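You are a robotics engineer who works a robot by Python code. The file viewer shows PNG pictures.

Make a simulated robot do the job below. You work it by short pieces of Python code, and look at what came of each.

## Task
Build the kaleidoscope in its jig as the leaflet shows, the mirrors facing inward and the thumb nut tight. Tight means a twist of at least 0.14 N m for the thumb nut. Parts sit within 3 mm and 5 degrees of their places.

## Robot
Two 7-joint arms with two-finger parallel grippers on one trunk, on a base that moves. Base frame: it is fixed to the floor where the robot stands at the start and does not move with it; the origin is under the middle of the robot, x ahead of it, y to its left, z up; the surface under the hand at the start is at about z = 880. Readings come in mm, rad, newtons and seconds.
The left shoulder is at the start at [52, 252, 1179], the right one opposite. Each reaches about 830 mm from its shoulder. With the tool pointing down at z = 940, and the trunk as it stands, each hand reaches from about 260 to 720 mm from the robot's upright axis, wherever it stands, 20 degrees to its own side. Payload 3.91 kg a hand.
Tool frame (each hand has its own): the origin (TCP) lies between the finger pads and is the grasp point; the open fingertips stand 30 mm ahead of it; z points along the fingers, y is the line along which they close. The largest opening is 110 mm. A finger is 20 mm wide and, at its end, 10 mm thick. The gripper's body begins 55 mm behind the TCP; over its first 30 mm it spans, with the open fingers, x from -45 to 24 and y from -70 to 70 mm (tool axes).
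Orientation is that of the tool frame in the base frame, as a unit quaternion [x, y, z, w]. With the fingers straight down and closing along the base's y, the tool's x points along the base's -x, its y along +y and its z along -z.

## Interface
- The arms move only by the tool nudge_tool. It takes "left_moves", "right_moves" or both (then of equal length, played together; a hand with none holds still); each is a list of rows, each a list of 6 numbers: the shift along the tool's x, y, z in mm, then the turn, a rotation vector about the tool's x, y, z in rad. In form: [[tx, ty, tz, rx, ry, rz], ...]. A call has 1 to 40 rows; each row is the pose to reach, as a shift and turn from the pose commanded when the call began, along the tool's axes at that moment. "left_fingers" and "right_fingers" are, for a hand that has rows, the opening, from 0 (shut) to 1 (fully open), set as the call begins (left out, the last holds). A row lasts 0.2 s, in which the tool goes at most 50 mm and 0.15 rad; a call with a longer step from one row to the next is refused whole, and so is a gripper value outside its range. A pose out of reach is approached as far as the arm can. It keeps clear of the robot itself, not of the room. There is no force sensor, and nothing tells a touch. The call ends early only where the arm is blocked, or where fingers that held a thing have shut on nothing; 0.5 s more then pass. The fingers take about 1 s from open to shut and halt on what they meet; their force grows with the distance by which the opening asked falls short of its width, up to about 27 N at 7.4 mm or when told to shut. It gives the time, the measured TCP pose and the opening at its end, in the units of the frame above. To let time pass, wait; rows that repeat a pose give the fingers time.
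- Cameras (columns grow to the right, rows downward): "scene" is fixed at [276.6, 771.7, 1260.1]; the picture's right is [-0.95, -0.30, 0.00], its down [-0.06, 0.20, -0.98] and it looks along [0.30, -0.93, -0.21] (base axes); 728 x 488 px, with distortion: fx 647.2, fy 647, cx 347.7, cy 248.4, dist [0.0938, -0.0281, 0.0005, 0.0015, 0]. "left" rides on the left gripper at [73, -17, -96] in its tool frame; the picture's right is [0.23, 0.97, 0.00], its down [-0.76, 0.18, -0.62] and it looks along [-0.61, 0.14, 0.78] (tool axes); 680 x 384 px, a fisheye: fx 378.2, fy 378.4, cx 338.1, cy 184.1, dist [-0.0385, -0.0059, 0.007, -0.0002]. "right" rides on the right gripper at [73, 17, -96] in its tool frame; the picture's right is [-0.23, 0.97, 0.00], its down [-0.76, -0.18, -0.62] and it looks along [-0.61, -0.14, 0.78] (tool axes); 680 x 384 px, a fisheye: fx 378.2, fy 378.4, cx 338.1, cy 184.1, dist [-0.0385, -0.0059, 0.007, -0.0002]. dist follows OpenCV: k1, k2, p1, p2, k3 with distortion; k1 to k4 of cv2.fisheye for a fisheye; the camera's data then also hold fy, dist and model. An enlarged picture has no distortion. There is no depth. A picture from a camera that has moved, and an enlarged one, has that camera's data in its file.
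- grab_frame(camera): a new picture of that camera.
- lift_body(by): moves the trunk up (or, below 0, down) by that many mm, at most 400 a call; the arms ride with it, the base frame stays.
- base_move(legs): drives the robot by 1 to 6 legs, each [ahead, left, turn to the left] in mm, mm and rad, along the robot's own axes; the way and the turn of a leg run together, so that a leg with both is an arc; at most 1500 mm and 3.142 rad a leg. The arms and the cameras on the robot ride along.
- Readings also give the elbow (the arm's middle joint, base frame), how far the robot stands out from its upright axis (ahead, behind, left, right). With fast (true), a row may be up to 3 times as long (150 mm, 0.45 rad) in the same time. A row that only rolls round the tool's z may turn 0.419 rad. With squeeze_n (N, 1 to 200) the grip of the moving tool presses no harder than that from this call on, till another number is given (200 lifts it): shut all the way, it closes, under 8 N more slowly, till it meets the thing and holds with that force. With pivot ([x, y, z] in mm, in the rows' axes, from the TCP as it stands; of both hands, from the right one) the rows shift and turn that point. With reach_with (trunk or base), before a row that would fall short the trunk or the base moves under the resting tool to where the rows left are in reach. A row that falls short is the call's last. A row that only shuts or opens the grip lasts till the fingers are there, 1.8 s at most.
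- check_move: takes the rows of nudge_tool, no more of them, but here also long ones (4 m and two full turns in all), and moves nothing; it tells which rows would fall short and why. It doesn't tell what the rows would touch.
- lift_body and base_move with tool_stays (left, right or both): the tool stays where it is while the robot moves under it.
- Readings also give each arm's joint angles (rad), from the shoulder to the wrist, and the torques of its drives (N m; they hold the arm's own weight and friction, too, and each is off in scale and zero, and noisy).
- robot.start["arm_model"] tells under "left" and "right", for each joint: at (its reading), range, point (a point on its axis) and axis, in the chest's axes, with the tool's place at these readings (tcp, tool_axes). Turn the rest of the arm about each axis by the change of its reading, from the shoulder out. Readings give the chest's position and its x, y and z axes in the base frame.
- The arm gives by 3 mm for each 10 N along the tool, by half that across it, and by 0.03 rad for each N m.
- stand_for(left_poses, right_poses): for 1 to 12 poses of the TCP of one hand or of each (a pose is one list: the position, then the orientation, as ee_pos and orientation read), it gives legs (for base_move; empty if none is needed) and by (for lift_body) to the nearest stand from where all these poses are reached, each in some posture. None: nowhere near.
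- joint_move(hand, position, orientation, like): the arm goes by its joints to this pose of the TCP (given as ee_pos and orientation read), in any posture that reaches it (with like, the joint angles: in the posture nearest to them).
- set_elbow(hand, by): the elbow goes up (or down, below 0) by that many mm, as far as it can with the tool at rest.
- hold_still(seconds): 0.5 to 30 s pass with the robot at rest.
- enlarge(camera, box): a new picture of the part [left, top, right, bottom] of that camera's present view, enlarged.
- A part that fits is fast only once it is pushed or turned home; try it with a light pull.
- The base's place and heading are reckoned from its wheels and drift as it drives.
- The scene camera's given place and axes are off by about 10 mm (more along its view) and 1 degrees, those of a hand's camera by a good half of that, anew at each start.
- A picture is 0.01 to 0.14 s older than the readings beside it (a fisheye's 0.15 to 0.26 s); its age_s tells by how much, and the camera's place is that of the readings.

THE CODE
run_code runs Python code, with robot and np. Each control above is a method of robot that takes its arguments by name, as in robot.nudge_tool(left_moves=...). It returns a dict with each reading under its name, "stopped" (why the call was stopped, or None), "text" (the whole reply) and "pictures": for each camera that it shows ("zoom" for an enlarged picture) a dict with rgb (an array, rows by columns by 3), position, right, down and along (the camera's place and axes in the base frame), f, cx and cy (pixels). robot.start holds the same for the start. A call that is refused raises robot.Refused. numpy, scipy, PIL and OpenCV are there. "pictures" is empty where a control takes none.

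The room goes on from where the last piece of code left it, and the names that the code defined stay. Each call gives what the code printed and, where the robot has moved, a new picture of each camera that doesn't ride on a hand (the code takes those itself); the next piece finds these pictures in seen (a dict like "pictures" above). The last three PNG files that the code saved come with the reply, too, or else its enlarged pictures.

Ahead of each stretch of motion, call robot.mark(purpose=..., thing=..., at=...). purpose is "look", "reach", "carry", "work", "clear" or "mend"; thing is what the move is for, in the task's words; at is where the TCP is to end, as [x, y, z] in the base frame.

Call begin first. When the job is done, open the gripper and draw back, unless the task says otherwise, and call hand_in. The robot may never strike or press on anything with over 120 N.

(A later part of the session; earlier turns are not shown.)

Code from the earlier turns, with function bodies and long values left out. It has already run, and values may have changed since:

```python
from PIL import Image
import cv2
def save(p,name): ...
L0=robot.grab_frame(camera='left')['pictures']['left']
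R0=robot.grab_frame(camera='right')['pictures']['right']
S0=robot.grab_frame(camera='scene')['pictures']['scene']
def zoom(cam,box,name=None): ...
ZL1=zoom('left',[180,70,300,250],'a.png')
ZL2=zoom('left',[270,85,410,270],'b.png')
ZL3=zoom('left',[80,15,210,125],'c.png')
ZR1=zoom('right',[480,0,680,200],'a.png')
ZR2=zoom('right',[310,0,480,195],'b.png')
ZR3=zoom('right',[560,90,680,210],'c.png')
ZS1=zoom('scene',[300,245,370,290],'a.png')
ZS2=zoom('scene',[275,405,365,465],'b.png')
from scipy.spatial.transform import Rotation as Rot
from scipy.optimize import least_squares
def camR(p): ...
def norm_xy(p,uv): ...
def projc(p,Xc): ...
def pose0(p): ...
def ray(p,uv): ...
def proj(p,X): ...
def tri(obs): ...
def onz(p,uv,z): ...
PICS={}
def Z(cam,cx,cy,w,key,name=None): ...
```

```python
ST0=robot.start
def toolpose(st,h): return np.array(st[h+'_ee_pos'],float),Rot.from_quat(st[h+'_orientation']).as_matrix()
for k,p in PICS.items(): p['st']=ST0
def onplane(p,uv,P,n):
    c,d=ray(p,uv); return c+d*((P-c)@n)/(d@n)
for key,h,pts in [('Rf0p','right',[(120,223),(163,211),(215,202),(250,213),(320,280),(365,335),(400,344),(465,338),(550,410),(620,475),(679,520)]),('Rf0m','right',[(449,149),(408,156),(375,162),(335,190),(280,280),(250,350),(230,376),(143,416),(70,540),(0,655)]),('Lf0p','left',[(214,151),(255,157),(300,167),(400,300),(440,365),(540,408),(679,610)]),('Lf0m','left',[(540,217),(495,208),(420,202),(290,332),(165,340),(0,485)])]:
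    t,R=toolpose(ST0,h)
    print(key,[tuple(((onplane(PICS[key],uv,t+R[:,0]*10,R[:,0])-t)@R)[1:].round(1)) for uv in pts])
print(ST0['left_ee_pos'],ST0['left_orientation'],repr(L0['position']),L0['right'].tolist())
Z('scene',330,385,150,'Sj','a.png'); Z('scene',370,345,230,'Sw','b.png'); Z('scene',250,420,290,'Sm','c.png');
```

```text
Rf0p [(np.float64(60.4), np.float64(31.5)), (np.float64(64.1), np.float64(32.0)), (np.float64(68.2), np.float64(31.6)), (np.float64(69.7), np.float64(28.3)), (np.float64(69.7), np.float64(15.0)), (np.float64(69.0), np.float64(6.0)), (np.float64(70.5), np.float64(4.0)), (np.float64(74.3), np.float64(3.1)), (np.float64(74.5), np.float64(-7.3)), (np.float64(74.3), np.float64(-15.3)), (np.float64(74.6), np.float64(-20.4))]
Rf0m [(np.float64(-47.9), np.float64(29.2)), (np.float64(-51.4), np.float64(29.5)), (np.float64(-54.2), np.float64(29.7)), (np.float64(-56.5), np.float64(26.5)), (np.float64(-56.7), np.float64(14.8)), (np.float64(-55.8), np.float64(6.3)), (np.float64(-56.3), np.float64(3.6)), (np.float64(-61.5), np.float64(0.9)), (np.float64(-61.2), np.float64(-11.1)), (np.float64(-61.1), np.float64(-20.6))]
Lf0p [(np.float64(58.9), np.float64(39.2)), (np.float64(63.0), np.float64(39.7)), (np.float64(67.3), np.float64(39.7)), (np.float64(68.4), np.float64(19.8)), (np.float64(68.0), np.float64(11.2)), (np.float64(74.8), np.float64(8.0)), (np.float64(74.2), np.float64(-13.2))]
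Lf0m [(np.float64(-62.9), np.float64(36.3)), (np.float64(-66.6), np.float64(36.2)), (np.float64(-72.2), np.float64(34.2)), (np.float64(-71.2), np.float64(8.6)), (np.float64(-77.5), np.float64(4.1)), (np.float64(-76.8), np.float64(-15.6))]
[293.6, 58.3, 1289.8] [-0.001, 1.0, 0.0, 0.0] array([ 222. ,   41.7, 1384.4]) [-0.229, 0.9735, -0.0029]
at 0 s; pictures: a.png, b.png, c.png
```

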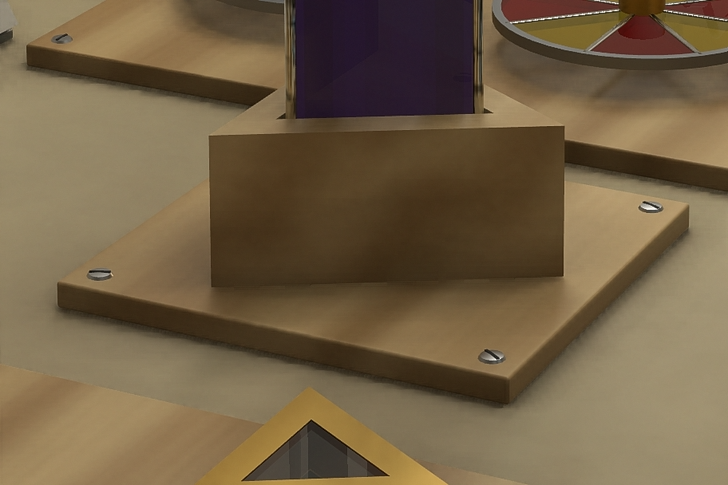

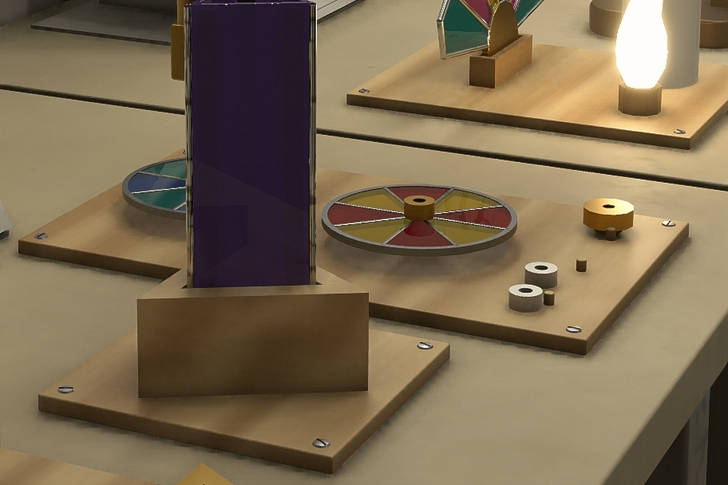

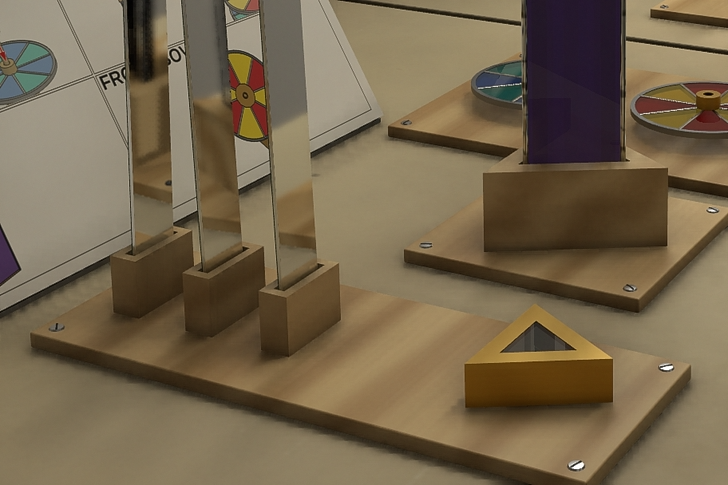

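```python
r=robot.grab_frame(camera='left'); print(r.keys(), r['text'])
for k,p in PICS.items(): p['st']=ST0; p['sid']=0; p['bid']=0
OBS=[]
def O(key,sig=1.5,**kw):
    for n,uv in kw.items(): OBS.append((key,n,np.array(uv,float),sig))
O('ZL1',J1=(247,95),J2=(516,184),J3=(446,399),W3=(78,479),M4=(520,587),jn=(362,200))
O('ZL2',M1=(334,55),M2=(541,129),M4=(138,523),Cn=(419,133),Cp=(435,264),Cm=(292,217))
O('ZL3',W1=(133,168),W2=(582,328),nut=(185,271),sp1=(439,367),sp2=(523,388))
O('Lf0m',W2=(542,105),J1=(670,308),nut=(37,32),sp1=(360,154.5),sp2=(466,181))
O('Lt0',sig=4,Tn=(380,211),Tp=(496,445),Tm=(175,367))
O('ZR1',J1=(55,285),J2=(223,267),M1=(370,166),M2=(528,149),Cn=(458,180),Cp=(455,277),Cm=(351,287),jn=(173,298))
O('ZR2',nut=(146,51),sp1=(418,42),sp2=(518,21),red=(328,295),W4=(149,657),W3=(489,630))
O('Rt0',sig=4,Tn=(493,102),Tp=(540,464))
O('Sj',J1=(650,206),J2=(491,355),J3=(99,273),W3=(61,38),jn=(565,126))
O('Sw',W1=(668,223),W2=(573,328),W3=(40,236),nut=(609,206.5),sp1=(541,267.5),sp2=(526,290),red=(419,200.5))
O('Sm',M1=(666,367),M2=(576,465))
O('ZS1',sig=4,Tn=(570,257),Tp=(137,264),Tm=(335,180))
O('ZS2',sig=3,Cn=(604,259),Cp=(127,277),Cm=(353,83))
# finger points: (key, hand, point in tool frame, uv, sigma mm)
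FOBS=[]
def F(key,h,xs,ys,uv,s=0.5,dy=0):
    g=PICS[key]['st'][h+'_finger_gap']; FOBS.append((key,h,np.array([10*xs,ys*(g/2+dy),30.]),np.array(uv,float),s))
F('Rf0p','right',1,1,(120,222));F('Rf0p','right',-1,1,(116,418));F('Rf0m','right',1,-1,(449,148));F('Rf0m','right',-1,-1,(551,344))
F('Lf0p','left',1,1,(213,150));F('Lf0p','left',-1,1,(107,346));F('Lf0m','left',1,-1,(541,217));F('Lf0m','left',-1,-1,(551,424))
F('Sfr0','right',1,-1,(421,423),1.0)
F('Sfr0','right',1,1,(371,448),1.5,dy=4);F('Sfr0','right',-1,1,(303,447),1.5,dy=8)
CAL={c:np.zeros(6) for c in('scene','left','right')}
BASE={0:np.zeros(3)}   # correction of each stand (dx,dy,dyaw), reading frame -> world
BPOS={0:np.zeros(2)}
SDEL={}  # (sid,cam) -> 6 vector, noise of reading
def baseT(b,bid):
    R=Rot.from_rotvec([0,0,b[2]]).as_matrix(); o=np.r_[BPOS[bid],0]; return R, o-R@o+np.r_[b[:2],0]
def posec(p,cal,base,sdel):
    c,R=pose0(p); d=cal[p['cam']]
    c=c+R@d[:3]; R=R@Rot.from_rotvec(d[3:]).as_matrix()
    if p['cam']!='scene':
        s=sdel.get((p['sid'],p['cam']))
        if s is not None: c=c+s[:3]; R=Rot.from_rotvec(s[3:]).as_matrix()@R
        Rb,tb=baseT(base.get(p['bid'],np.zeros(3)),p['bid']); c=Rb@c+tb; R=Rb@R
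    return c,R
def pose(p): return posec(p,CAL,BASE,SDEL)
PTS={}
CONS=[]
def BA(verbose=True):
    names=sorted({n for _,n,_,_ in OBS})
    for n in names:
        if n not in PTS:
            ob=[(PICS[k],uv) for k,m,uv,_ in OBS if m==n]
            PTS[n]=tri(ob)[0] if len({tuple(p['position']) for p,_ in ob})>1 else onz(*ob[0],890)
    cams=list(CAL); bids=[b for b in BASE if b!=REFB]
    sks=sorted({(PICS[k]['sid'],PICS[k]['cam']) for k,_,_,_ in OBS if PICS[k]['cam']!='scene'})
    x0=np.concatenate([CAL[c] for c in cams]+[BASE[b] for b in bids]+[SDEL.get(s,np.zeros(6)) for s in sks]+[PTS[n] for n in names])
    def unpack(x):
        i=0;cal={};base={REFB:np.zeros(3)};sd={};P={}
        for c in cams: cal[c]=x[i:i+6];i+=6
        for b in bids: base[b]=x[i:i+3];i+=3
        for s in sks: sd[s]=x[i:i+6];i+=6
        for n in names: P[n]=x[i:i+3];i+=3
        return cal,base,sd,P
    nx=[norm_xy(PICS[k],uv)[0] for k,n,uv,s in OBS]; fx=[norm_xy(PICS[k],uv)[0] for k,h,X,uv,s in FOBS]
    keys={k for k,*_ in OBS}|{k for k,*_ in FOBS}
    def res(x):
        cal,base,sd,P=unpack(x); out=[]; cache={}
        def gp(k):
            p=PICS[k]; kk=(p['cam'],p['sid'] if p['cam']!='scene' else 0)
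            if kk not in cache: cache[kk]=posec(p,cal,base,sd)
            return cache[kk]
        for (k,n,uv,s),q in zip(OBS,nx):
            c,R=gp(k); Xc=(P[n]-c)@R; out.append((Xc[:2]/Xc[2]-q)*PICS[k]['f']/s)
        for (k,h,X,uv,s),q in zip(FOBS,fx):
            p=PICS[k]; t,Rt=toolpose(p['st'],h); Xw=t+Rt@X
            if p['cam']==h:
                c0,R0_=pose0(p); c0=t+Rt@MOUNT[h]; c=c0+R0_@cal[h][:3]; R=R0_@Rot.from_rotvec(cal[h][3:]).as_matrix()
            else:
                Rb,tb=baseT(base[p['bid']],p['bid']); Xw=Rb@Xw+tb; c,R=gp(k)
            Xc=(Xw-c)@R; out.append((Xc[:2]/Xc[2]-q)*Xc[2]/s)
        out.append(cal['scene']/[8,8,14,.015,.015,.015])
        for h in('left','right'): out.append(cal[h]/[5,5,8,.008,.008,.008])
        for b in bids: out.append(base[b]/[5,5,.01])
        for s in sks: out.append(sd[s]/[.4,.4,.4,.0012,.0012,.0012])
        for f in CONS: out.append(np.atleast_1d(f(P)))
        return np.concatenate(out)
    sol=least_squares(res,x0,x_scale='jac',loss='soft_l1',f_scale=2,max_nfev=15)
    cal,base,sd,P=unpack(sol.x); CAL.update(cal);BASE.update(base);SDEL.update(sd);PTS.update(P)
    r_=res(sol.x)
    if verbose:
        print('rms',np.sqrt(np.mean(r_**2)))
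        for i,o in enumerate(OBS+FOBS):
            if np.abs(r_[2*i:2*i+2]).max()>2: print(' big',o[0],o[1],r_[2*i:2*i+2])
        for c in cams: print(c,cal[c][:3],np.degrees(cal[c][3:]))
        for b in bids: print('base',b,base[b][:2],np.degrees(base[b][2]))
        for n in names: print(n,P[n])
REFB=0
MOUNT={'left':np.array([73,-17,-96.]),'right':np.array([73,17,-96.])}
SCR=['J1','J2','J3','W1','W2','W3','W4','M1','M2','M4']
CONS=[lambda P:(np.array([P[n][2] for n in SCR])-np.mean([P[n][2] for n in SCR]))/0.3,
      lambda P:np.array([P['Tn'][2]-P['Tp'][2],P['Tn'][2]-P['Tm'][2],P['Cn'][2]-P['Cp'][2],P['Cn'][2]-P['Cm'][2]])/0.3]
BA()
```

```text
dict_keys(['stopped', 'text', 'taken', 'pictures']) taken
rms 0.9296785821544852
 big ZL3 W1 [-6.72 -0.83]
 big Sw W1 [-0.53 -2.3 ]
 big Sw W2 [-1.45  2.08]
 big Sfr0 right [ 0.58 -3.57]
scene [  1.82  -0.72 -10.19] [ 0.2   0.08 -0.14]
left [2.18 2.92 9.4 ] [0.02 0.01 0.43]
right [-4.66  1.76 -0.83] [-0.11 -0.22  0.18]
Cm [525.78  96.48 902.32]
Cn [474.49 136.61 902.35]
Cp [535.37 161.13 902.27]
J1 [484.39 -87.11 881.11]
J2 [500.3   24.37 881.21]
J3 [622.79   7.35 880.94]
M1 [459.87  99.28 881.17]
M2 [473.27 190.49 881.12]
M4 [740.22  58.55 881.05]
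Tm [ 565.4   -69.33 1052.95]
Tn [ 521.16  -34.93 1053.  ]
Tp [ 573.18  -14.19 1052.92]
W1 [ 400.03 -292.68  881.64]
W2 [ 423.13 -127.5   880.04]
W3 [ 714.88 -168.21  880.62]
W4 [ 692.42 -330.9   881.03]
jn [495.69 -31.23 926.65]
nut [ 429.33 -270.57  894.29]
red [ 522.32 -223.35  902.48]
sp1 [ 448.67 -182.02  889.36]
sp2 [ 450.  -149.4  889.5]
at 0 s; pictures: none, as the robot has not moved
```

```python
def sheet(items,name,half=20,sc=5,cols=5):
    tiles=[]
    for key,lab,uv,uv2 in items:
        im=PICS[key]['rgb']; M=np.array([[sc,0,-(uv[0]-half)*sc],[0,sc,-(uv[1]-half)*sc]],float)
        t=cv2.warpAffine(im,M,(2*half*sc,2*half*sc),flags=cv2.INTER_CUBIC)
        t=(255*(t/255.)**0.7).astype(np.uint8)
        c=half*sc; cv2.drawMarker(t,(c,c),(255,0,0),cv2.MARKER_CROSS,14,1)
        if uv2 is not None: cv2.drawMarker(t,tuple(int(round(v)) for v in (np.array(uv2)-uv)*sc+c),(0,255,255),cv2.MARKER_TILTED_CROSS,10,1)
        cv2.putText(t,key+' '+lab,(2,12),0,0.45,(255,255,0),1); tiles.append(t)
    while len(tiles)%cols: tiles.append(np.zeros_like(tiles[0]))
    Image.fromarray(np.vstack([np.hstack(tiles[i:i+cols]) for i in range(0,len(tiles),cols)])).save(name)
it=[(k,n,uv,proj(PICS[k],PTS[n])[0]) for k,n,uv,s in OBS]
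sheet(it[:30],'a.png',sc=4,cols=6); sheet(it[30:],'b.png',sc=4,cols=6)
sheet([(k,str(X[:2].round()),uv,proj(PICS[k],toolpose(ST0,h)[0]+toolpose(ST0,h)[1]@X)[0]) for k,h,X,uv,s in FOBS],'c.png',cols=4)
```

```text
at 0 s; pictures: a.png, b.png, c.png
```

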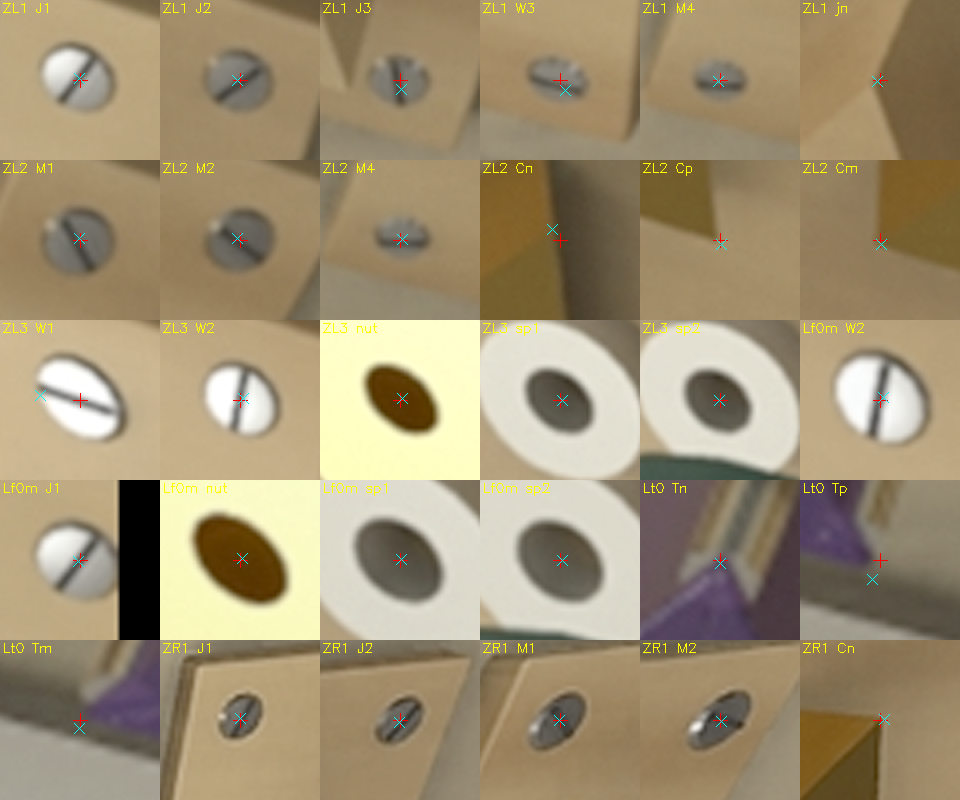

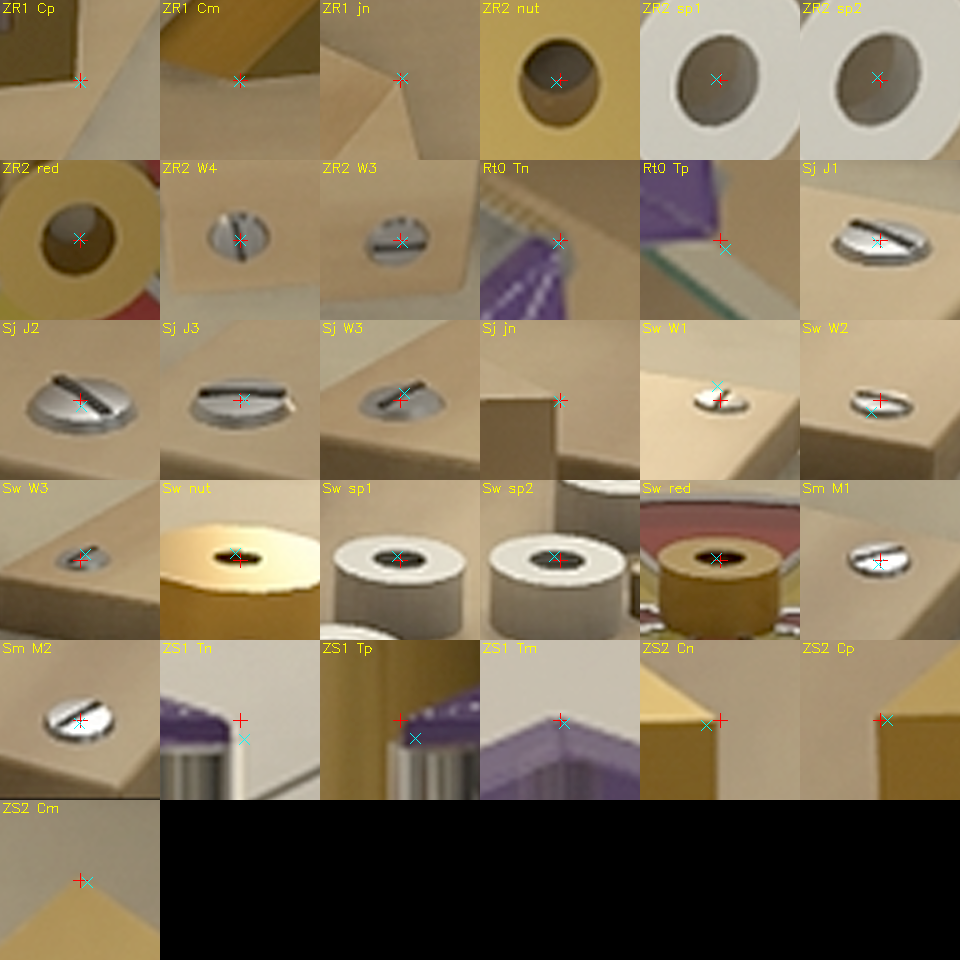

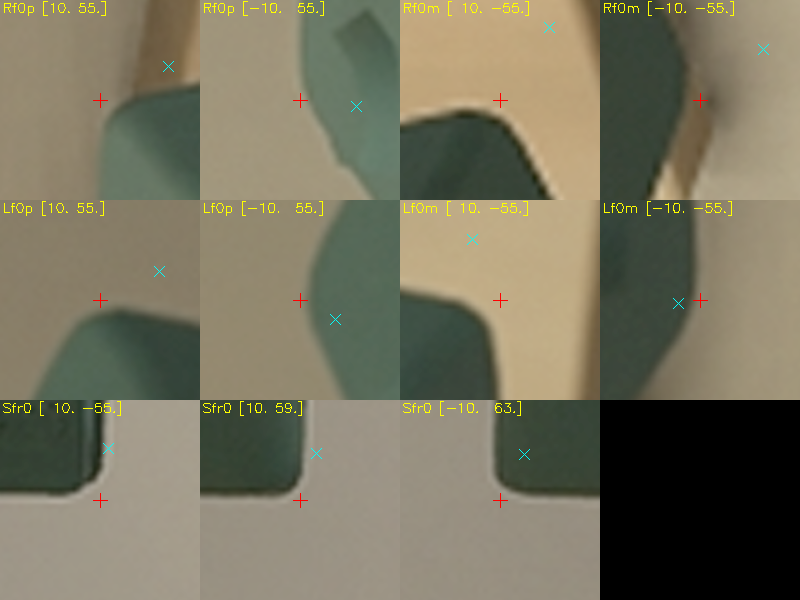

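```python
def same(ns,s=0.3): return lambda P:(np.array([P[n][2] for n in ns])-np.mean([P[n][2] for n in ns]))/s
CONS=[same(['J1','J2','J3']),same(['W1','W2','W3','W4']),same(['M1','M2','M4']),same(['Tn','Tp','Tm']),same(['Cn','Cp','Cm'])]
BA(); print(SDEL)
```

```text
rms 0.3491698250352198
scene [-1.3   4.92  4.78] [0.8  0.38 0.03]
left [2.75 2.08 9.27] [-0.32 -0.19  0.47]
right [-4.97  1.26 -0.89] [-0.27 -0.04  0.48]
Cm [524.95  95.74 909.57]
Cn [474.63 135.87 909.57]
Cp [534.38 159.72 909.53]
J1 [483.73 -85.56 889.48]
J2 [499.72  24.59 889.46]
J3 [619.79   7.1  889.45]
M1 [460.11  98.66 889.05]
M2 [473.45 188.98 889.01]
M4 [738.46  57.77 889.03]
Tm [ 563.38  -68.68 1057.63]
Tn [ 520.   -34.6 1057.6]
Tp [ 571.35  -14.12 1057.57]
W1 [ 399.47 -284.36  890.05]
W2 [ 422.63 -124.86  890.03]
W3 [ 709.65 -166.51  890.01]
W4 [ 686.66 -325.82  890.03]
jn [495.08 -30.57 933.53]
nut [ 428.73 -266.19  902.76]
red [ 520.1  -220.3   911.23]
sp1 [ 448.21 -179.25  897.4 ]
sp2 [ 449.65 -147.15  897.32]
{(0, 'left'): array([-0.05, -0.14,  0.07, -0.  , -0.  , -0.  ]), (0, 'right'): array([-0.07,  0.11,  0.1 ,  0.  , -0.  ,  0.  ])}
at 0 s; pictures: none, as the robot has not moved
```

```python
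def Rz(a): return Rot.from_rotvec([0,0,a]).as_matrix()
TC=np.mean([PTS[n] for n in('Tn','Tp','Tm')],0); YAW=np.radians(-8.3)
def rect(p,C,Ra,half=36,sc=10,gam=0.5,grid=5):
    n=int(2*half*sc); g=(np.arange(n)-n/2)/sc; U,V=np.meshgrid(g,g)  # columns: local y, rows: local x
    X=C+V.reshape(-1,1)*Ra[:,0]+U.reshape(-1,1)*Ra[:,1]
    uv=proj(p,X).reshape(n,n,2).astype(np.float32)
    t=cv2.remap(p['rgb'],uv[...,0],uv[...,1],cv2.INTER_CUBIC); t=(255*(t/255.)**gam).astype(np.uint8)
    if grid:
        for a in np.arange(-(half//grid)*grid,half,grid):
            for b in np.arange(-(half//grid)*grid,half,grid):
                cv2.circle(t,(int(n/2+a*sc),int(n/2+b*sc)),2 if a==0 and b==0 else 1,(255,255,0),-1)
    return t
def loc(X): return (np.array(X)-TC)@Rz(YAW)
print(TC)
# guide at -y corner seen by scene: lip's corners
for uv in [(316,230),(362,229),(336,209),(308,222),(369,221),(327,224),(350,224)]:
    print(uv,[loc(onz(PICS['ZS1'],uv,TC[2]-d))[:2] for d in (2,2.5,3)])
for uv in [(402,415),(446,377),(489,433),(485,386),(421,437),(447,399),(431,413)]:
    print(uv,[loc(onz(PICS['Rt0'],uv,TC[2]-d))[:2] for d in (1.5,2,2.5,3)])
Image.fromarray(np.hstack([rect(PICS[k],TC-[0,0,2],Rz(YAW)) for k in('Lt0','Rt0')])).save('a.png')
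Z('scene',190,290,90,'Smt','b.png');Z('scene',195,410,110,'Smb','c.png');
```

```text
[ 551.58  -39.13 1057.6 ]
(316, 230) [array([ 8.43, -7.54]), array([ 9.43, -9.47]), array([ 10.42, -11.4 ])]
(362, 229) [array([  3.26, -10.7 ]), array([  4.24, -12.64]), array([  5.22, -14.58])]
(336, 209) [array([ 11.73, -19.79]), array([ 12.73, -21.76]), array([ 13.73, -23.72])]
(308, 222) [array([ 11.54, -11.27]), array([ 12.54, -13.21]), array([ 13.54, -15.15])]
(369, 221) [array([  4.55, -15.31]), array([  5.53, -17.26]), array([  6.52, -19.21])]
(327, 224) [array([  8.74, -11.31]), array([  9.73, -13.25]), array([ 10.73, -15.19])]
(350, 224) [array([  6.01, -12.63]), array([  7.  , -14.58]), array([  7.98, -16.52])]
(402, 415) [array([8.46, 9.64]), array([ 8.81, 10.14]), array([ 9.16, 10.63]), array([ 9.51, 11.12])]
(446, 377) [array([ 3.64, 12.34]), array([ 3.99, 12.84]), array([ 4.33, 13.33]), array([ 4.67, 13.83])]
(489, 433) [array([12.  , 20.96]), array([12.36, 21.47]), array([12.72, 21.99]), array([13.08, 22.5 ])]
(485, 386) [array([ 5.33, 17.41]), array([ 5.67, 17.91]), array([ 6.02, 18.42]), array([ 6.36, 18.93])]
(421, 437) [array([11.8 , 13.26]), array([12.16, 13.76]), array([12.52, 14.26]), array([12.87, 14.76])]
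(447, 399) [array([ 6.72, 13.85]), array([ 7.06, 14.35]), array([ 7.41, 14.85]), array([ 7.76, 15.35])]
(431, 413) [array([ 8.51, 12.89]), array([ 8.86, 13.39]), array([ 9.21, 13.89]), array([ 9.56, 14.39])]
at 0 s; pictures: a.png, b.png, c.png
```

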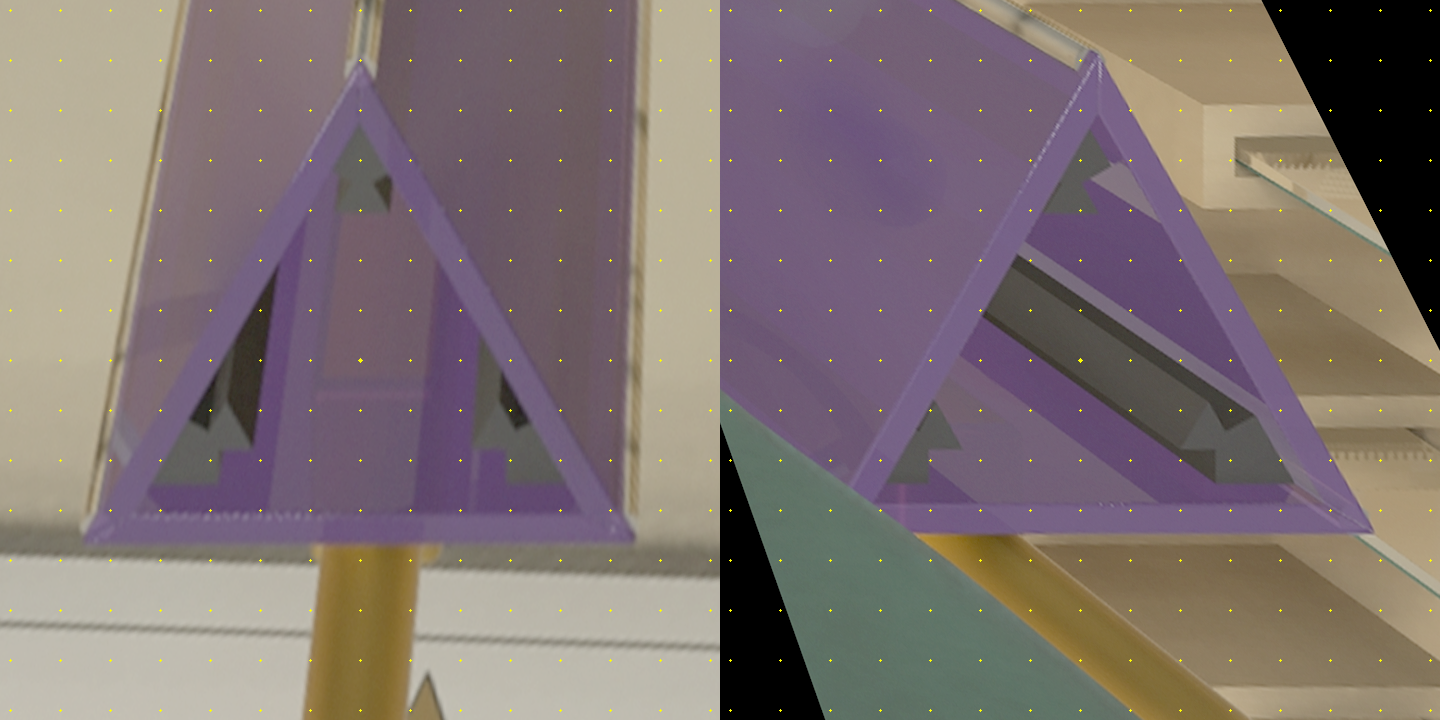

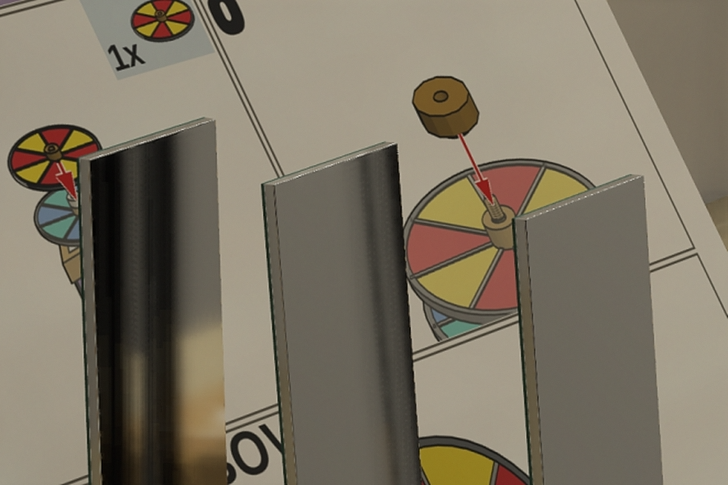

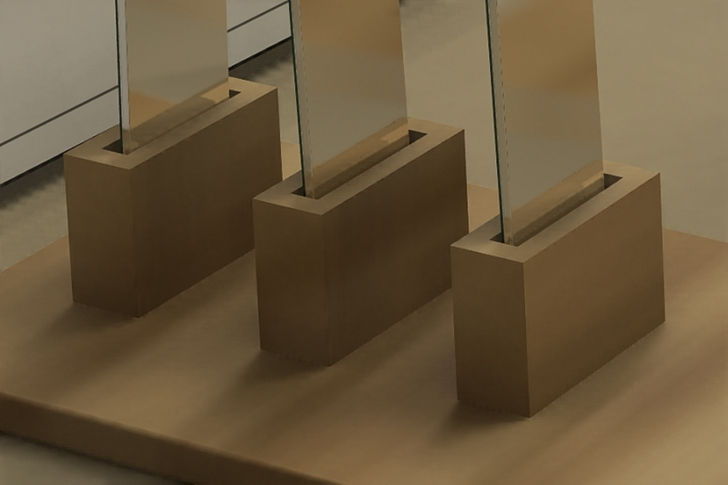

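```python
Z('right',655,180,50,'Rmt','a.png'); Z('scene',316,250,112,'Spost','b.png'); Z('scene',432,348,60,'Ssp','c.png')
for a,b in [((529,220),(677,461)),((643,176),(589,467)),((276,184),(582,553)),((397,144),(501,560)),((91,158),(519,618)),((215,119),(444,623))]:
    print(tri([(PICS['Smt'],a),(ZR3,b)]))
print(onz(PICS['Smb'],(530,417),888),onz(PICS['Smb'],(665,321),888),onz(PICS['Smb'],(457,400),888))
```

```text
(array([ 641.31,  132.15, 1065.6 ]), array([0.64, 0.64]))
(array([ 637.67,  104.98, 1065.45]), array([0.4, 0.4]))
(array([ 685.13,  126.15, 1065.45]), array([0.03, 0.03]))
(array([ 681.74,   98.59, 1065.33]), array([0.29, 0.29]))
(array([ 719.4 ,  121.05, 1065.76]), array([0.33, 0.33]))
(array([ 715.73,   93.84, 1065.62]), array([0.35, 0.35]))
[630.89 139.88 888.  ] [624.79  98.68 888.  ] [646.49 138.1  888.  ]
at 0 s; pictures: a.png, b.png, c.png
```

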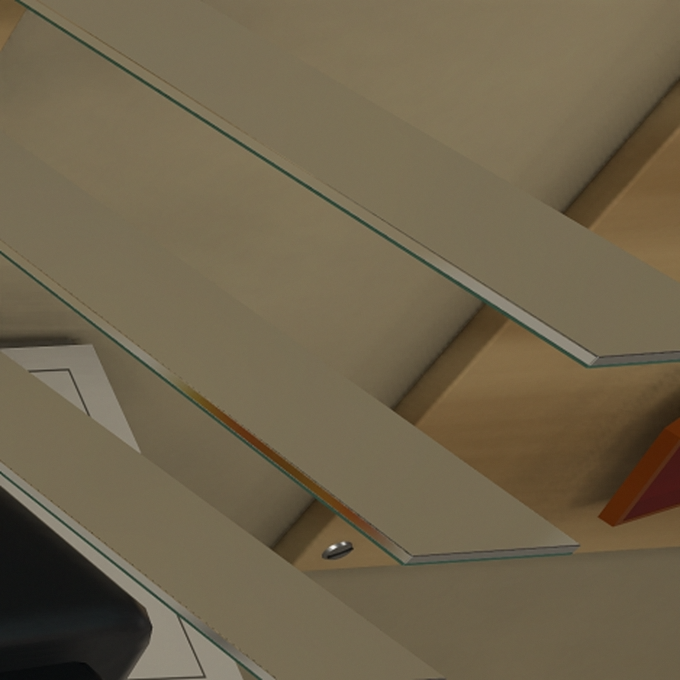

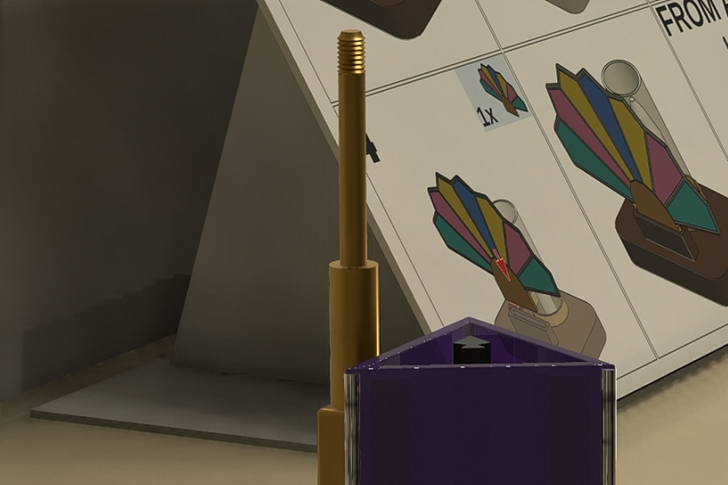

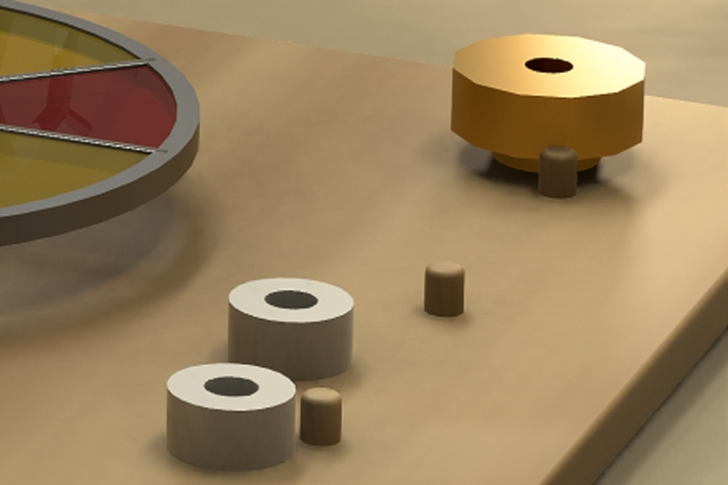

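```python
for k,p in PICS.items(): p.setdefault('st',ST0); p.setdefault('sid',0); p.setdefault('bid',0)
RJ=Rz(YAW); ex,ey,ez=RJ.T
P=PICS['Spost']
for n,uv in dict(top=(350.5,32),thr_end=(351,73),should=(353.5,264),block=(345,408)).items(): print(n,loc(onplane(P,uv,TC,ey)),onplane(P,uv,TC,ey))
X,e=tri([(P,(353.5,264)),(PICS['Lt0'],(301,521))]); print(loc(X),e)
def mmpp(p,X):
    c,R=pose(p); return ((np.array(X)-c)@R)[2]/p['f']
s=mmpp(P,X); print('rod',26.5*s,'lower',49*s)
P=PICS['Ssp']
def vert(p,uv,X):  # height at which the ray passes the vertical through X
    c,d=ray(p,uv); t=((np.array(X)[:2]-c[:2])@d[:2])/(d[:2]@d[:2]); return c+t*d
for n,w,hole,hh in [('sp1',125,53,57),('sp2',129,54,59),('nut',193,49,60)]:
    s=mmpp(P,PTS[n]); print(n,w*s,hole*s,hh*s/0.95)
for n,uv in dict(pg1=(321,437),pg2=(444,309),pg3=(557,190)).items(): print(n,onz(P,uv,889.4))
print('nut boss',onz(P,(546,180),889.4))
Z('scene',385,336,75,'Sred','a.png'); Z('scene',305,328,50,'Sblue','b.png')
for k,p in PICS.items(): p.setdefault('st',ST0); p.setdefault('sid',0); p.setdefault('bid',0)
print('blue',onz(ZR2,(324,565),PTS['red'][2]))
print('red dia',np.linalg.norm(onz(ZR2,(188,300),904)-onz(ZR2,(463,274),904)),'blue',np.linalg.norm(onz(ZR2,(206,564),904)-onz(ZR2,(440,546),904)),'hub',np.linalg.norm(onz(ZR2,(306,297),911)-onz(ZR2,(349,293),911)))
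P=PICS['Rmt']
for uv in [(413,556),(578,545),(404,564),(572,553),(599,358),(589,367)]: print(uv,loc(onz(P,uv,1065.5)))
P=PICS['Smb']
zt=vert(P,(523,263),onz(P,(530,417),888))[2]; print('holder top',zt)
for uv in [(489,238),(518,247),(622,177),(604,174)]: print(loc(onz(P,uv,zt)))
for uvt,uvb in [((529,220),(513,240)),((276,184),(314,195)),((91,158),(131,150))]:
    A=onz(PICS['Smt'],uvt,1065.5); print(loc(A),loc(onplane(P,uvb,A,ey)))
print('table corner',onz(PICS['Sfloor'],(172,172),880),onz(PICS['Sfloor'],(0,410),880))
print('handle',onplane(PICS['Sfloor'],(637,175),np.zeros(3),np.array([0,1,0.])))
print('leaflet',onz(S0,(38,455),880),onz(S0,(257,342),880), onplane(S0,(183,183),onz(S0,(257,342),880),ey))
```

```text
top [29.09 -0.   64.87] [ 580.36  -43.33 1122.47]
thr_end [29.06  0.   56.25] [ 580.34  -43.33 1113.85]
should [28.9  0.  15.7] [ 580.18  -43.3  1073.3 ]
block [ 31.28   0.   -15.64] [ 582.53  -43.65 1041.96]
[28.85  0.23 15.82] [0.1 0.1]
rod 5.5584133873956745 lower 10.277820980467474
sp1 16.01091349851504 6.788627323370377 7.68523847928722
sp2 16.03762502465669 6.713424428926056 7.721092423131331
nut 26.552503891664934 6.7413092781947235 8.689120444504477
pg1 [ 439.2  -153.31  889.4 ]
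pg2 [ 432.08 -202.64  889.4 ]
pg3 [ 425.03 -252.59  889.4 ]
nut boss [ 427.08 -256.15  889.4 ]
blue [ 638.03 -237.77  911.23]
red dia 100.3582073280404 blue 100.7241730077471 hub 15.489877582311909
(413, 556) [108.93 156.18   7.9 ]
(578, 545) [108.93 183.38   7.9 ]
(404, 564) [110.88 155.91   7.9 ]
(572, 553) [110.92 183.75   7.9 ]
(599, 358) [ 64.26 156.2    7.9 ]
(589, 367) [ 66.11 155.95   7.9 ]
holder top 917.5673372902547
[  64.36  183.05 -140.03]
[  57.44  183.79 -140.03]
[  57.97  151.33 -140.03]
[  61.75  151.69 -140.03]
[ 62.71 183.62   7.9 ] [  58.61  183.62 -139.  ]
[108.08 183.05   7.9 ] [ 103.74  183.05 -139.62]
[142.7  182.77   7.9 ] [ 147.05  182.77 -139.33]
table corner [ 334.   -372.07  880.  ] [389.16  13.18 880.  ]
handle [ 125.5     0.   1020.17]
leaflet [814.53 219.45 880.  ] [ 739.71 -188.98  880.  ] [ 879.62 -209.39 1144.07]
at 0 s; pictures: a.png, b.png
```

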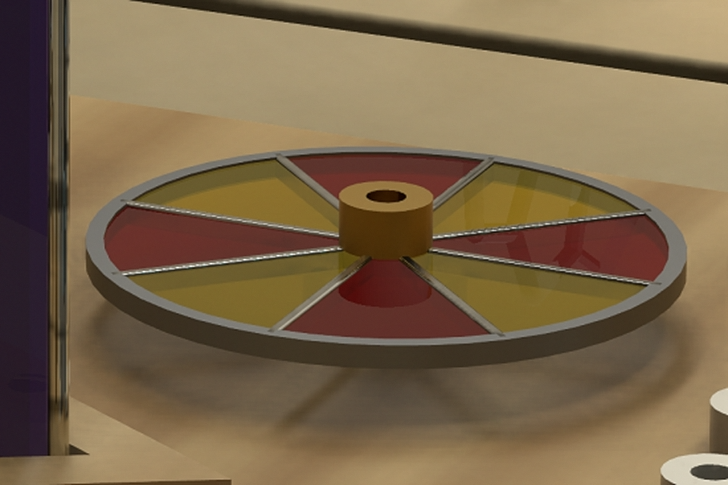

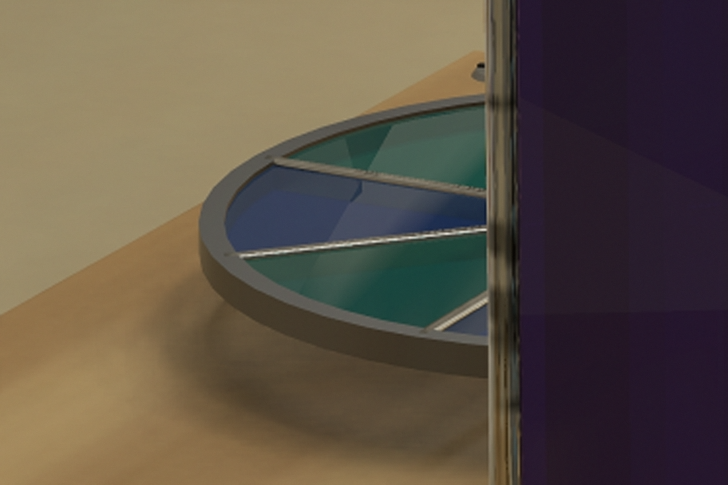

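```python
def Rdown(psi):  # psi: direction of tool x in base, degrees
    a=np.radians(psi); x=np.array([np.cos(a),np.sin(a),0]); z=np.array([0,0,-1.]); return np.array([x,np.cross(z,x),z]).T
def W(l): return TC+RJ@np.array(l,float)
def pq(p,R): return [float(v) for v in p]+[float(v) for v in Rot.from_matrix(R).as_quat()]
Y=-8.3
LP=[(W([59,155,30]),270+Y),(W([59,155,205]),270+Y),(W([11.5,-15,205]),270+Y),(W([11.5,-15,32]),270+Y),(W([104,170,30]),270+Y),(W([-6,-10,205]),150+Y),(W([149,170,30]),90+Y),(W([149,170,75]),90+Y),(W([-6,10,205]),210+Y),([511,130,925],210+Y)]
RP=[([449,-147,921],180+Y),([638,-238,934],180+Y),([428,-266,924],180+Y),(W([29,0,110]),180+Y),(W([29,0,47]),180+Y)]
r=robot.stand_for(left_poses=[pq(p,Rdown(a)) for p,a in LP],right_poses=[pq(p,Rdown(a)) for p,a in RP]); print(r['text'])
AM=robot.start['arm_model']
def fk(h,q,st=None,dx=np.zeros(3)):
    m=AM[h]; R=np.eye(3); t=np.zeros(3); pts=[]; axs=[]
    for i in range(7):
        a=np.array(m['axis'][i]); a=a/np.linalg.norm(a); p=np.array(m['point'][i]); pts.append(R@p+t); axs.append(R@a)
        Ri=Rot.from_rotvec(a*(q[i]-m['at'][i])).as_matrix(); t=R@(p-Ri@p)+t; R=R@Ri
    st=st or ST0
    C=np.array(st['chest axes']).T; c=np.array(st['chest position'])+dx
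    return C@(R@np.array(m['tcp'])+t)+c, C@R@np.array(m['tool_axes']).T, np.array(pts)@C.T+c, np.array(axs)@C.T
def ik(h,p,R,q0,st=None,dx=np.zeros(3)):
    lo,hi=np.array(AM[h]['range']).T
    def f(q):
        t,Rt,_,_=fk(h,q,st,dx); return np.r_[t-p,300*Rot.from_matrix(Rt@R.T).as_rotvec(),0.5*(q-q0)[:6]]
    s=least_squares(f,np.clip(q0,lo+.03,hi-.03),bounds=(lo+.02,hi-.02)); return s.x,np.linalg.norm(s.fun[:6])
print(fk('left',ST0['left_joint angles'])[:2])
for dx in (80,120):
    print(dx)
    for h,PP in(('left',LP),('right',RP)):
        q=np.array(ST0[h+'_joint angles'])
        for p,a in PP:
            q,e=ik(h,np.array(p),Rdown(a),q,dx=np.array([dx,0,0])); print(h,np.array(p),a,q,round(e,1))
```

```text
legs: [[150.0, 0.0, 0.0], [0.0, 0.0, -0.262]]
by: 0.0
(array([ 294.85,   59.68, 1290.09]), array([[-1., -0.,  0.],
       [-0.,  1., -0.],
       [-0., -0., -1.]]))
80
left [ 632.33  105.73 1087.6 ] 261.7 [ 2.16  0.39 -1.58  1.4  -1.4   1.67 -0.7 ] 0.0
left [ 632.33  105.73 1262.6 ] 261.7 [ 2.42  0.24 -1.49  1.02 -1.26  1.95 -0.85] 0.0
left [ 560.79  -55.63 1262.6 ] 261.7 [ 2.45 -0.08 -1.42  0.98 -1.2   1.92 -0.55] 0.0
left [ 560.79  -55.63 1089.6 ] 261.7 [ 2.18  0.04 -1.56  1.36 -1.36  1.64 -0.39] 0.0
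left [ 679.03  114.08 1087.6 ] 261.7 [ 2.16  0.3  -1.62  1.14 -1.4   1.66 -0.87] 0.0
left [ 544.2   -48.16 1262.6 ] 141.7 [ 2.45 -0.03 -1.41  1.1  -1.17  1.9  -2.58] 0.0
left [ 723.56  107.58 1087.6 ] 81.7 [ 2.71  0.15 -2.55  1.86 -1.65  0.55 -2.98] 207.9
left [ 723.56  107.58 1132.6 ] 81.7 [ 2.79  0.15 -2.55  1.89 -1.61  0.54 -2.98] 223.6
left [ 547.08  -28.37 1262.6 ] 201.7 [ 2.8  -0.02 -2.    1.15 -0.65  1.61 -1.77] 0.0
left [511 130 925] 201.7 [ 2.44  0.38 -2.36  1.98 -1.32  0.88 -1.44] 0.0
right [ 449 -147  921] 171.7 [ 1.79  0.73 -1.62  2.22  1.37 -1.52  1.64] 0.0
right [ 638 -238  934] 171.7 [ 1.83  0.69 -1.54  1.51  1.47 -1.51  0.96] 0.0
right [ 428 -266  924] 171.7 [ 1.77  1.15 -1.6   2.35  1.37 -1.48  1.36] 0.0
right [ 580.27  -43.32 1167.6 ] 171.7 [ 2.21  0.26 -1.38  1.42  1.78 -1.85  1.36] 0.0
right [ 580.27  -43.32 1104.6 ] 171.7 [ 2.11  0.29 -1.43  1.52  1.71 -1.76  1.39] 0.0
120
left [ 632.33  105.73 1087.6 ] 261.7 [ 2.16  0.45 -1.55  1.59 -1.39  1.67 -0.57] 0.0
left [ 632.33  105.73 1262.6 ] 261.7 [ 2.42  0.33 -1.44  1.25 -1.22  1.96 -0.69] 0.0
left [ 560.79  -55.63 1262.6 ] 261.7 [ 2.45 -0.02 -1.38  1.18 -1.16  1.9  -0.39] 0.0
left [ 560.79  -55.63 1089.6 ] 261.7 [ 2.18  0.07 -1.53  1.52 -1.35  1.63 -0.25] 0.0
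left [ 679.03  114.08 1087.6 ] 261.7 [ 2.17  0.39 -1.6   1.37 -1.39  1.66 -0.73] 0.0
left [ 544.2   -48.16 1262.6 ] 141.7 [ 2.46  0.02 -1.37  1.28 -1.13  1.89 -2.43] 0.0
left [ 723.56  107.58 1087.6 ] 81.7 [ 2.76  0.15 -2.55  1.95 -1.61  0.55 -2.98] 191.6
left [ 723.56  107.58 1132.6 ] 81.7 [ 2.85  0.15 -2.55  1.98 -1.58  0.54 -2.98] 208.4
left [ 547.08  -28.37 1262.6 ] 201.7 [ 2.88  0.03 -1.99  1.33 -0.6   1.54 -1.69] 0.0
left [511 130 925] 201.7 [ 2.48  0.38 -2.38  2.12 -1.4   0.84 -1.29] 0.0
right [ 449 -147  921] 171.7 [ 1.78  0.74 -1.63  2.35  1.34 -1.53  1.76] 0.0
right [ 638 -238  934] 171.7 [ 1.82  0.78 -1.54  1.7   1.46 -1.52  1.07] 0.0
right [ 428 -266  924] 171.7 [ 1.75  1.21 -1.61  2.49  1.33 -1.49  1.44] 0.0
right [ 580.27  -43.32 1167.6 ] 171.7 [ 2.21  0.3  -1.36  1.59  1.83 -1.85  1.5 ] 0.0
right [ 580.27  -43.32 1104.6 ] 171.7 [ 2.11  0.34 -1.41  1.68  1.74 -1.76  1.52] 0.0
at 0 s; pictures: scene
```

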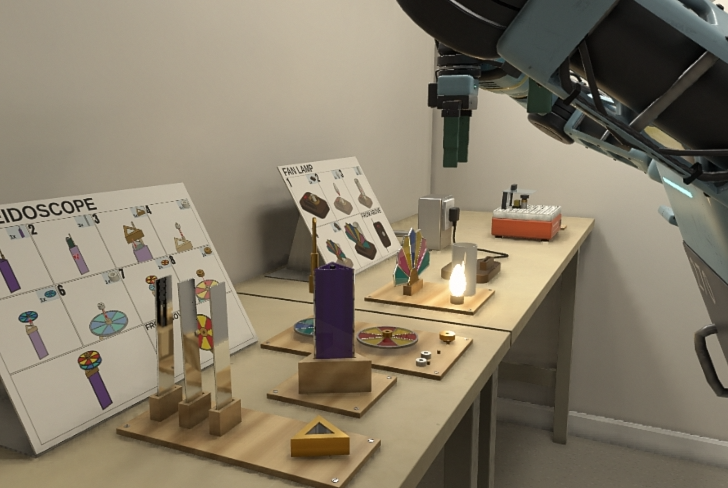

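```python
ST=ST0; SID=0; BID=0
def upd(r):
    global ST,SID
    ST=r; SID+=1
    if r['stopped']: print('STOPPED:',r['stopped'])
    return r
def Z(cam,cx,cy,w,key,name=None):
    h=w*485/728 if cam=='scene' else w
    W_,H=(728,488) if cam=='scene' else (680,384)
    l=min(max(cx-w/2,0),W_-w); t=min(max(cy-h/2,0),H-h)
    p=zoom(cam,[round(l),round(t),round(l+w),round(t+h)],name); p.update(cam=cam,st=ST,sid=SID,bid=BID); PICS[key]=p; return p
def G(cam,key=None,name=None):
    p=robot.grab_frame(camera=cam)['pictures'][cam]; p.update(cam=cam,st=ST,sid=SID,bid=BID)
    if key: PICS[key]=p
    if name: save(p,name)
    return p
def ZX(cam,X,w,key,name=None):
    uv=proj(G(cam),X)[0]; return Z(cam,uv[0],uv[1],w,key,name)
robot.mark(purpose='reach',thing='first mirror',at=[632,106,1088])
r=upd(robot.base_move(legs=[[110,0,-0.145]])); print(r['text'])
BID=1; BASE[1]=np.zeros(3); BPOS[1]=np.array(r['robot x, y, heading'][:2])
p=G('left','L1','a.png'); q=G('right','R1','b.png')
for h,pp in(('left',p),('right',q)):
    t,R=toolpose(ST,h); print((pp['position']-t)@R, (R.T@camR(pp)).round(4).tolist())
```

```text
time: 1.6
left_ee_pos: [410.0, 8.7, 1289.4]
left_orientation: [0.072, 0.997, 0.0, 0.0]
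left_finger_gap: 110.1
left_joint angles: [2.498, 0.349, -1.154, 1.862, -0.869, 1.925, -1.384]
left_joint torques: [14.18, 1.22, 5.97, -5.13, 0.12, 0.01, 0.02]
left_elbow: [478.6, 279.7, 1354.0]
right_ee_pos: [490.6, -330.3, 1211.9]
right_orientation: [0.073, 0.997, 0.0, -0.002]
right_finger_gap: 109.8
right_joint angles: [2.313, 0.894, -1.323, 1.855, 1.958, -1.995, 1.073]
right_joint torques: [9.46, -3.34, 4.35, -1.77, 0.18, -0.01, -0.05]
right_elbow: [303.4, -534.8, 1267.4]
trunk travel left (down, up): [-438.0, 76.0]
robot x, y, heading: [114.6, -10.6, -0.144]
stands out: [474.0, 280.0, 408.0, 567.0]
chest position: [144.1, -13.7, 1186.5]
chest axes: [[0.9151, -0.1327, -0.3808], [0.1436, 0.9896, 0.0001], [0.3768, -0.0548, 0.9247]]
[ 72.72 -19.05 -94.  ] [[0.2294, -0.7608, -0.6071], [0.9733, 0.1798, 0.1425], [0.0008, -0.6235, 0.7818]]
[ 72.45  16.45 -94.32] [[-0.225, -0.7605, -0.6091], [0.9743, -0.1758, -0.1404], [-0.0003, -0.6251, 0.7806]]
at 2 s; pictures: scene, a.png, b.png
```

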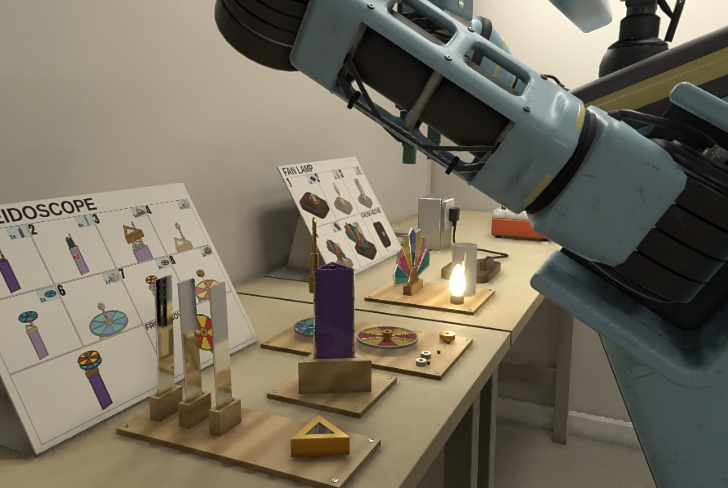

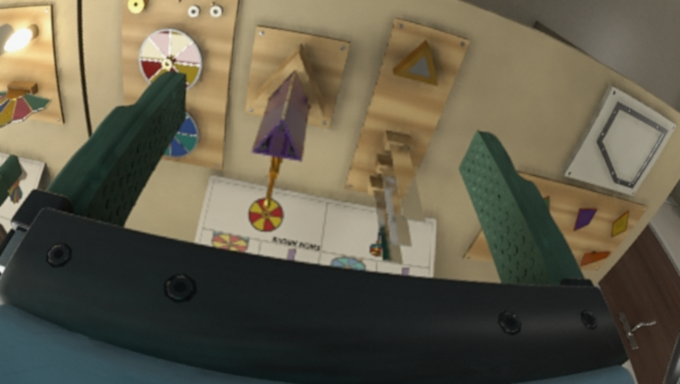

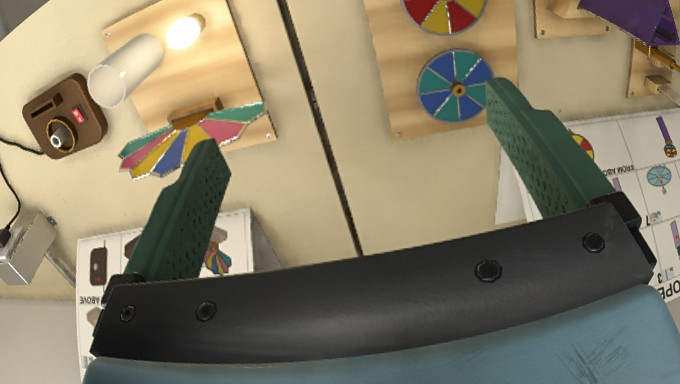

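```python
from scipy import ndimage as ndi
from scipy.optimize import minimize
def rectraw(p,C,Ra,half,sc):
    n=int(2*half*sc); g=(np.arange(n)-n/2)/sc; U,V=np.meshgrid(g,g)
    X=C+V.reshape(-1,1)*Ra[:,0]+U.reshape(-1,1)*Ra[:,1]
    uv=proj(p,X).reshape(n,n,2).astype(np.float32)
    return cv2.remap(p['rgb'],uv[...,0],uv[...,1],cv2.INTER_CUBIC,borderMode=cv2.BORDER_REPLICATE)
def circfit(p,C,r,search=6,sc=8,rtol=0.12,Ra=np.eye(3),arc=None):
    C=np.array(C,float); half=np.ceil(r*1.2+search+1); t=rectraw(p,C,Ra,half,sc).astype(float); n=t.shape[0]
    t=np.log(t+15)
    gy=ndi.gaussian_filter(t,(1.3,1.3,0),order=(1,0,0)); gx=ndi.gaussian_filter(t,(1.3,1.3,0),order=(0,1,0))
    Jxx=(gx*gx).sum(2);Jyy=(gy*gy).sum(2);Jxy=(gx*gy).sum(2)
    th=np.linspace(0,2*np.pi,72,endpoint=False) if arc is None else np.radians(arc)
    cs,sn=np.cos(th),np.sin(th)
    def score(cr,cc,rr):
        rows=np.asarray(cr)[...,None]+rr*cs; cols=np.asarray(cc)[...,None]+rr*sn
        f=lambda J: ndi.map_coordinates(J,[rows,cols],order=1,mode='nearest')
        return (np.maximum(f(Jyy)*cs*cs+2*f(Jxy)*cs*sn+f(Jxx)*sn*sn,0)**0.25).mean(-1)
    g=np.arange(-search*sc,search*sc+1,1.5)+n/2; CR,CC=np.meshgrid(g,g,indexing='ij'); best=None
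    for rr in r*sc*(1+rtol*np.linspace(-1,1,5)):
        S=score(CR,CC,rr); i=np.unravel_index(S.argmax(),S.shape)
        if best is None or S[i]>best[0]: best=(S[i],CR[i],CC[i],rr)
    x0=np.array(best[1:]); s=minimize(lambda x:-score(*x),x0,method='Nelder-Mead',options=dict(initial_simplex=np.vstack([x0,x0+np.eye(3)*0.7]),xatol=0.02))
    X=C+(s.x[0]-n/2)/sc*Ra[:,0]+(s.x[1]-n/2)/sc*Ra[:,1]
    return X,s.x[2]/sc,-s.fun,proj(p,X)[0]
RAD={n:3.75 for n in SCR+['M3','J4']}; RAD.update(nut=3.35,sp1=3.35,sp2=3.35,red=3.35,blue=3.35)
PTS['blue']=np.array([638.0,-237.8,911.2]); PTS['M3']=PTS['M4']+PTS['M2']-PTS['M1']
def autoobs(cam,names,tag,w=None,search=6,add=True):
    it=[]; g=G(cam); H,W_=g['rgb'].shape[:2]
    for n in names:
        uv=proj(g,PTS[n])[0]
        if not(2<uv[0]<W_-2 and 2<uv[1]<H-2): print(n,'out'); continue
        key=f'{tag}_{n}'; p=Z(cam,uv[0],uv[1],w or (80 if cam!='scene' else 90),key)
        X,r,s,uv=circfit(p,PTS[n],RAD[n],search)
        print(key,(X-PTS[n])[:2],round(r,2),round(s,2)); it.append((key,'',uv,None))
        if add: OBS.append((key,n,uv,1.2))
    return it
it=autoobs('left',['J1','J2','J3','W3','M1','M2','M4','nut','sp1','sp2'],'L1')
it+=autoobs('right',['W4','blue'],'R1')
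sheet(it,'a.png',half=50,sc=2,cols=6)
ZX('left',TC+[10,0,15],90,'Lt1','b.png'); ZX('left',W([100,170,0]),90,'Lm1','c.png');
```

```text
L1_J1 [ 2.33 -0.31] 3.18 0.45
L1_J2 [ 1.87 -0.52] 3.51 0.29
L1_J3 [ 1.21 -0.53] 3.7 0.3
L1_W3 [1.22 0.29] 3.13 0.26
L1_M1 [ 2.21 -1.09] 3.52 0.3
L1_M2 [ 2.13 -1.46] 3.66 0.33
L1_M4 [-0.2  -0.19] 3.51 0.25
L1_nut [3.03 0.96] 3.08 0.81
L1_sp1 [2.74 0.25] 3.26 0.65
L1_sp2 [2.72 0.14] 3.26 0.63
R1_W4 [ 0.  -0.7] 3.54 0.33
R1_blue [ 0.86 -1.49] 3.34 0.45
at 2 s; pictures: a.png, b.png, c.png
```

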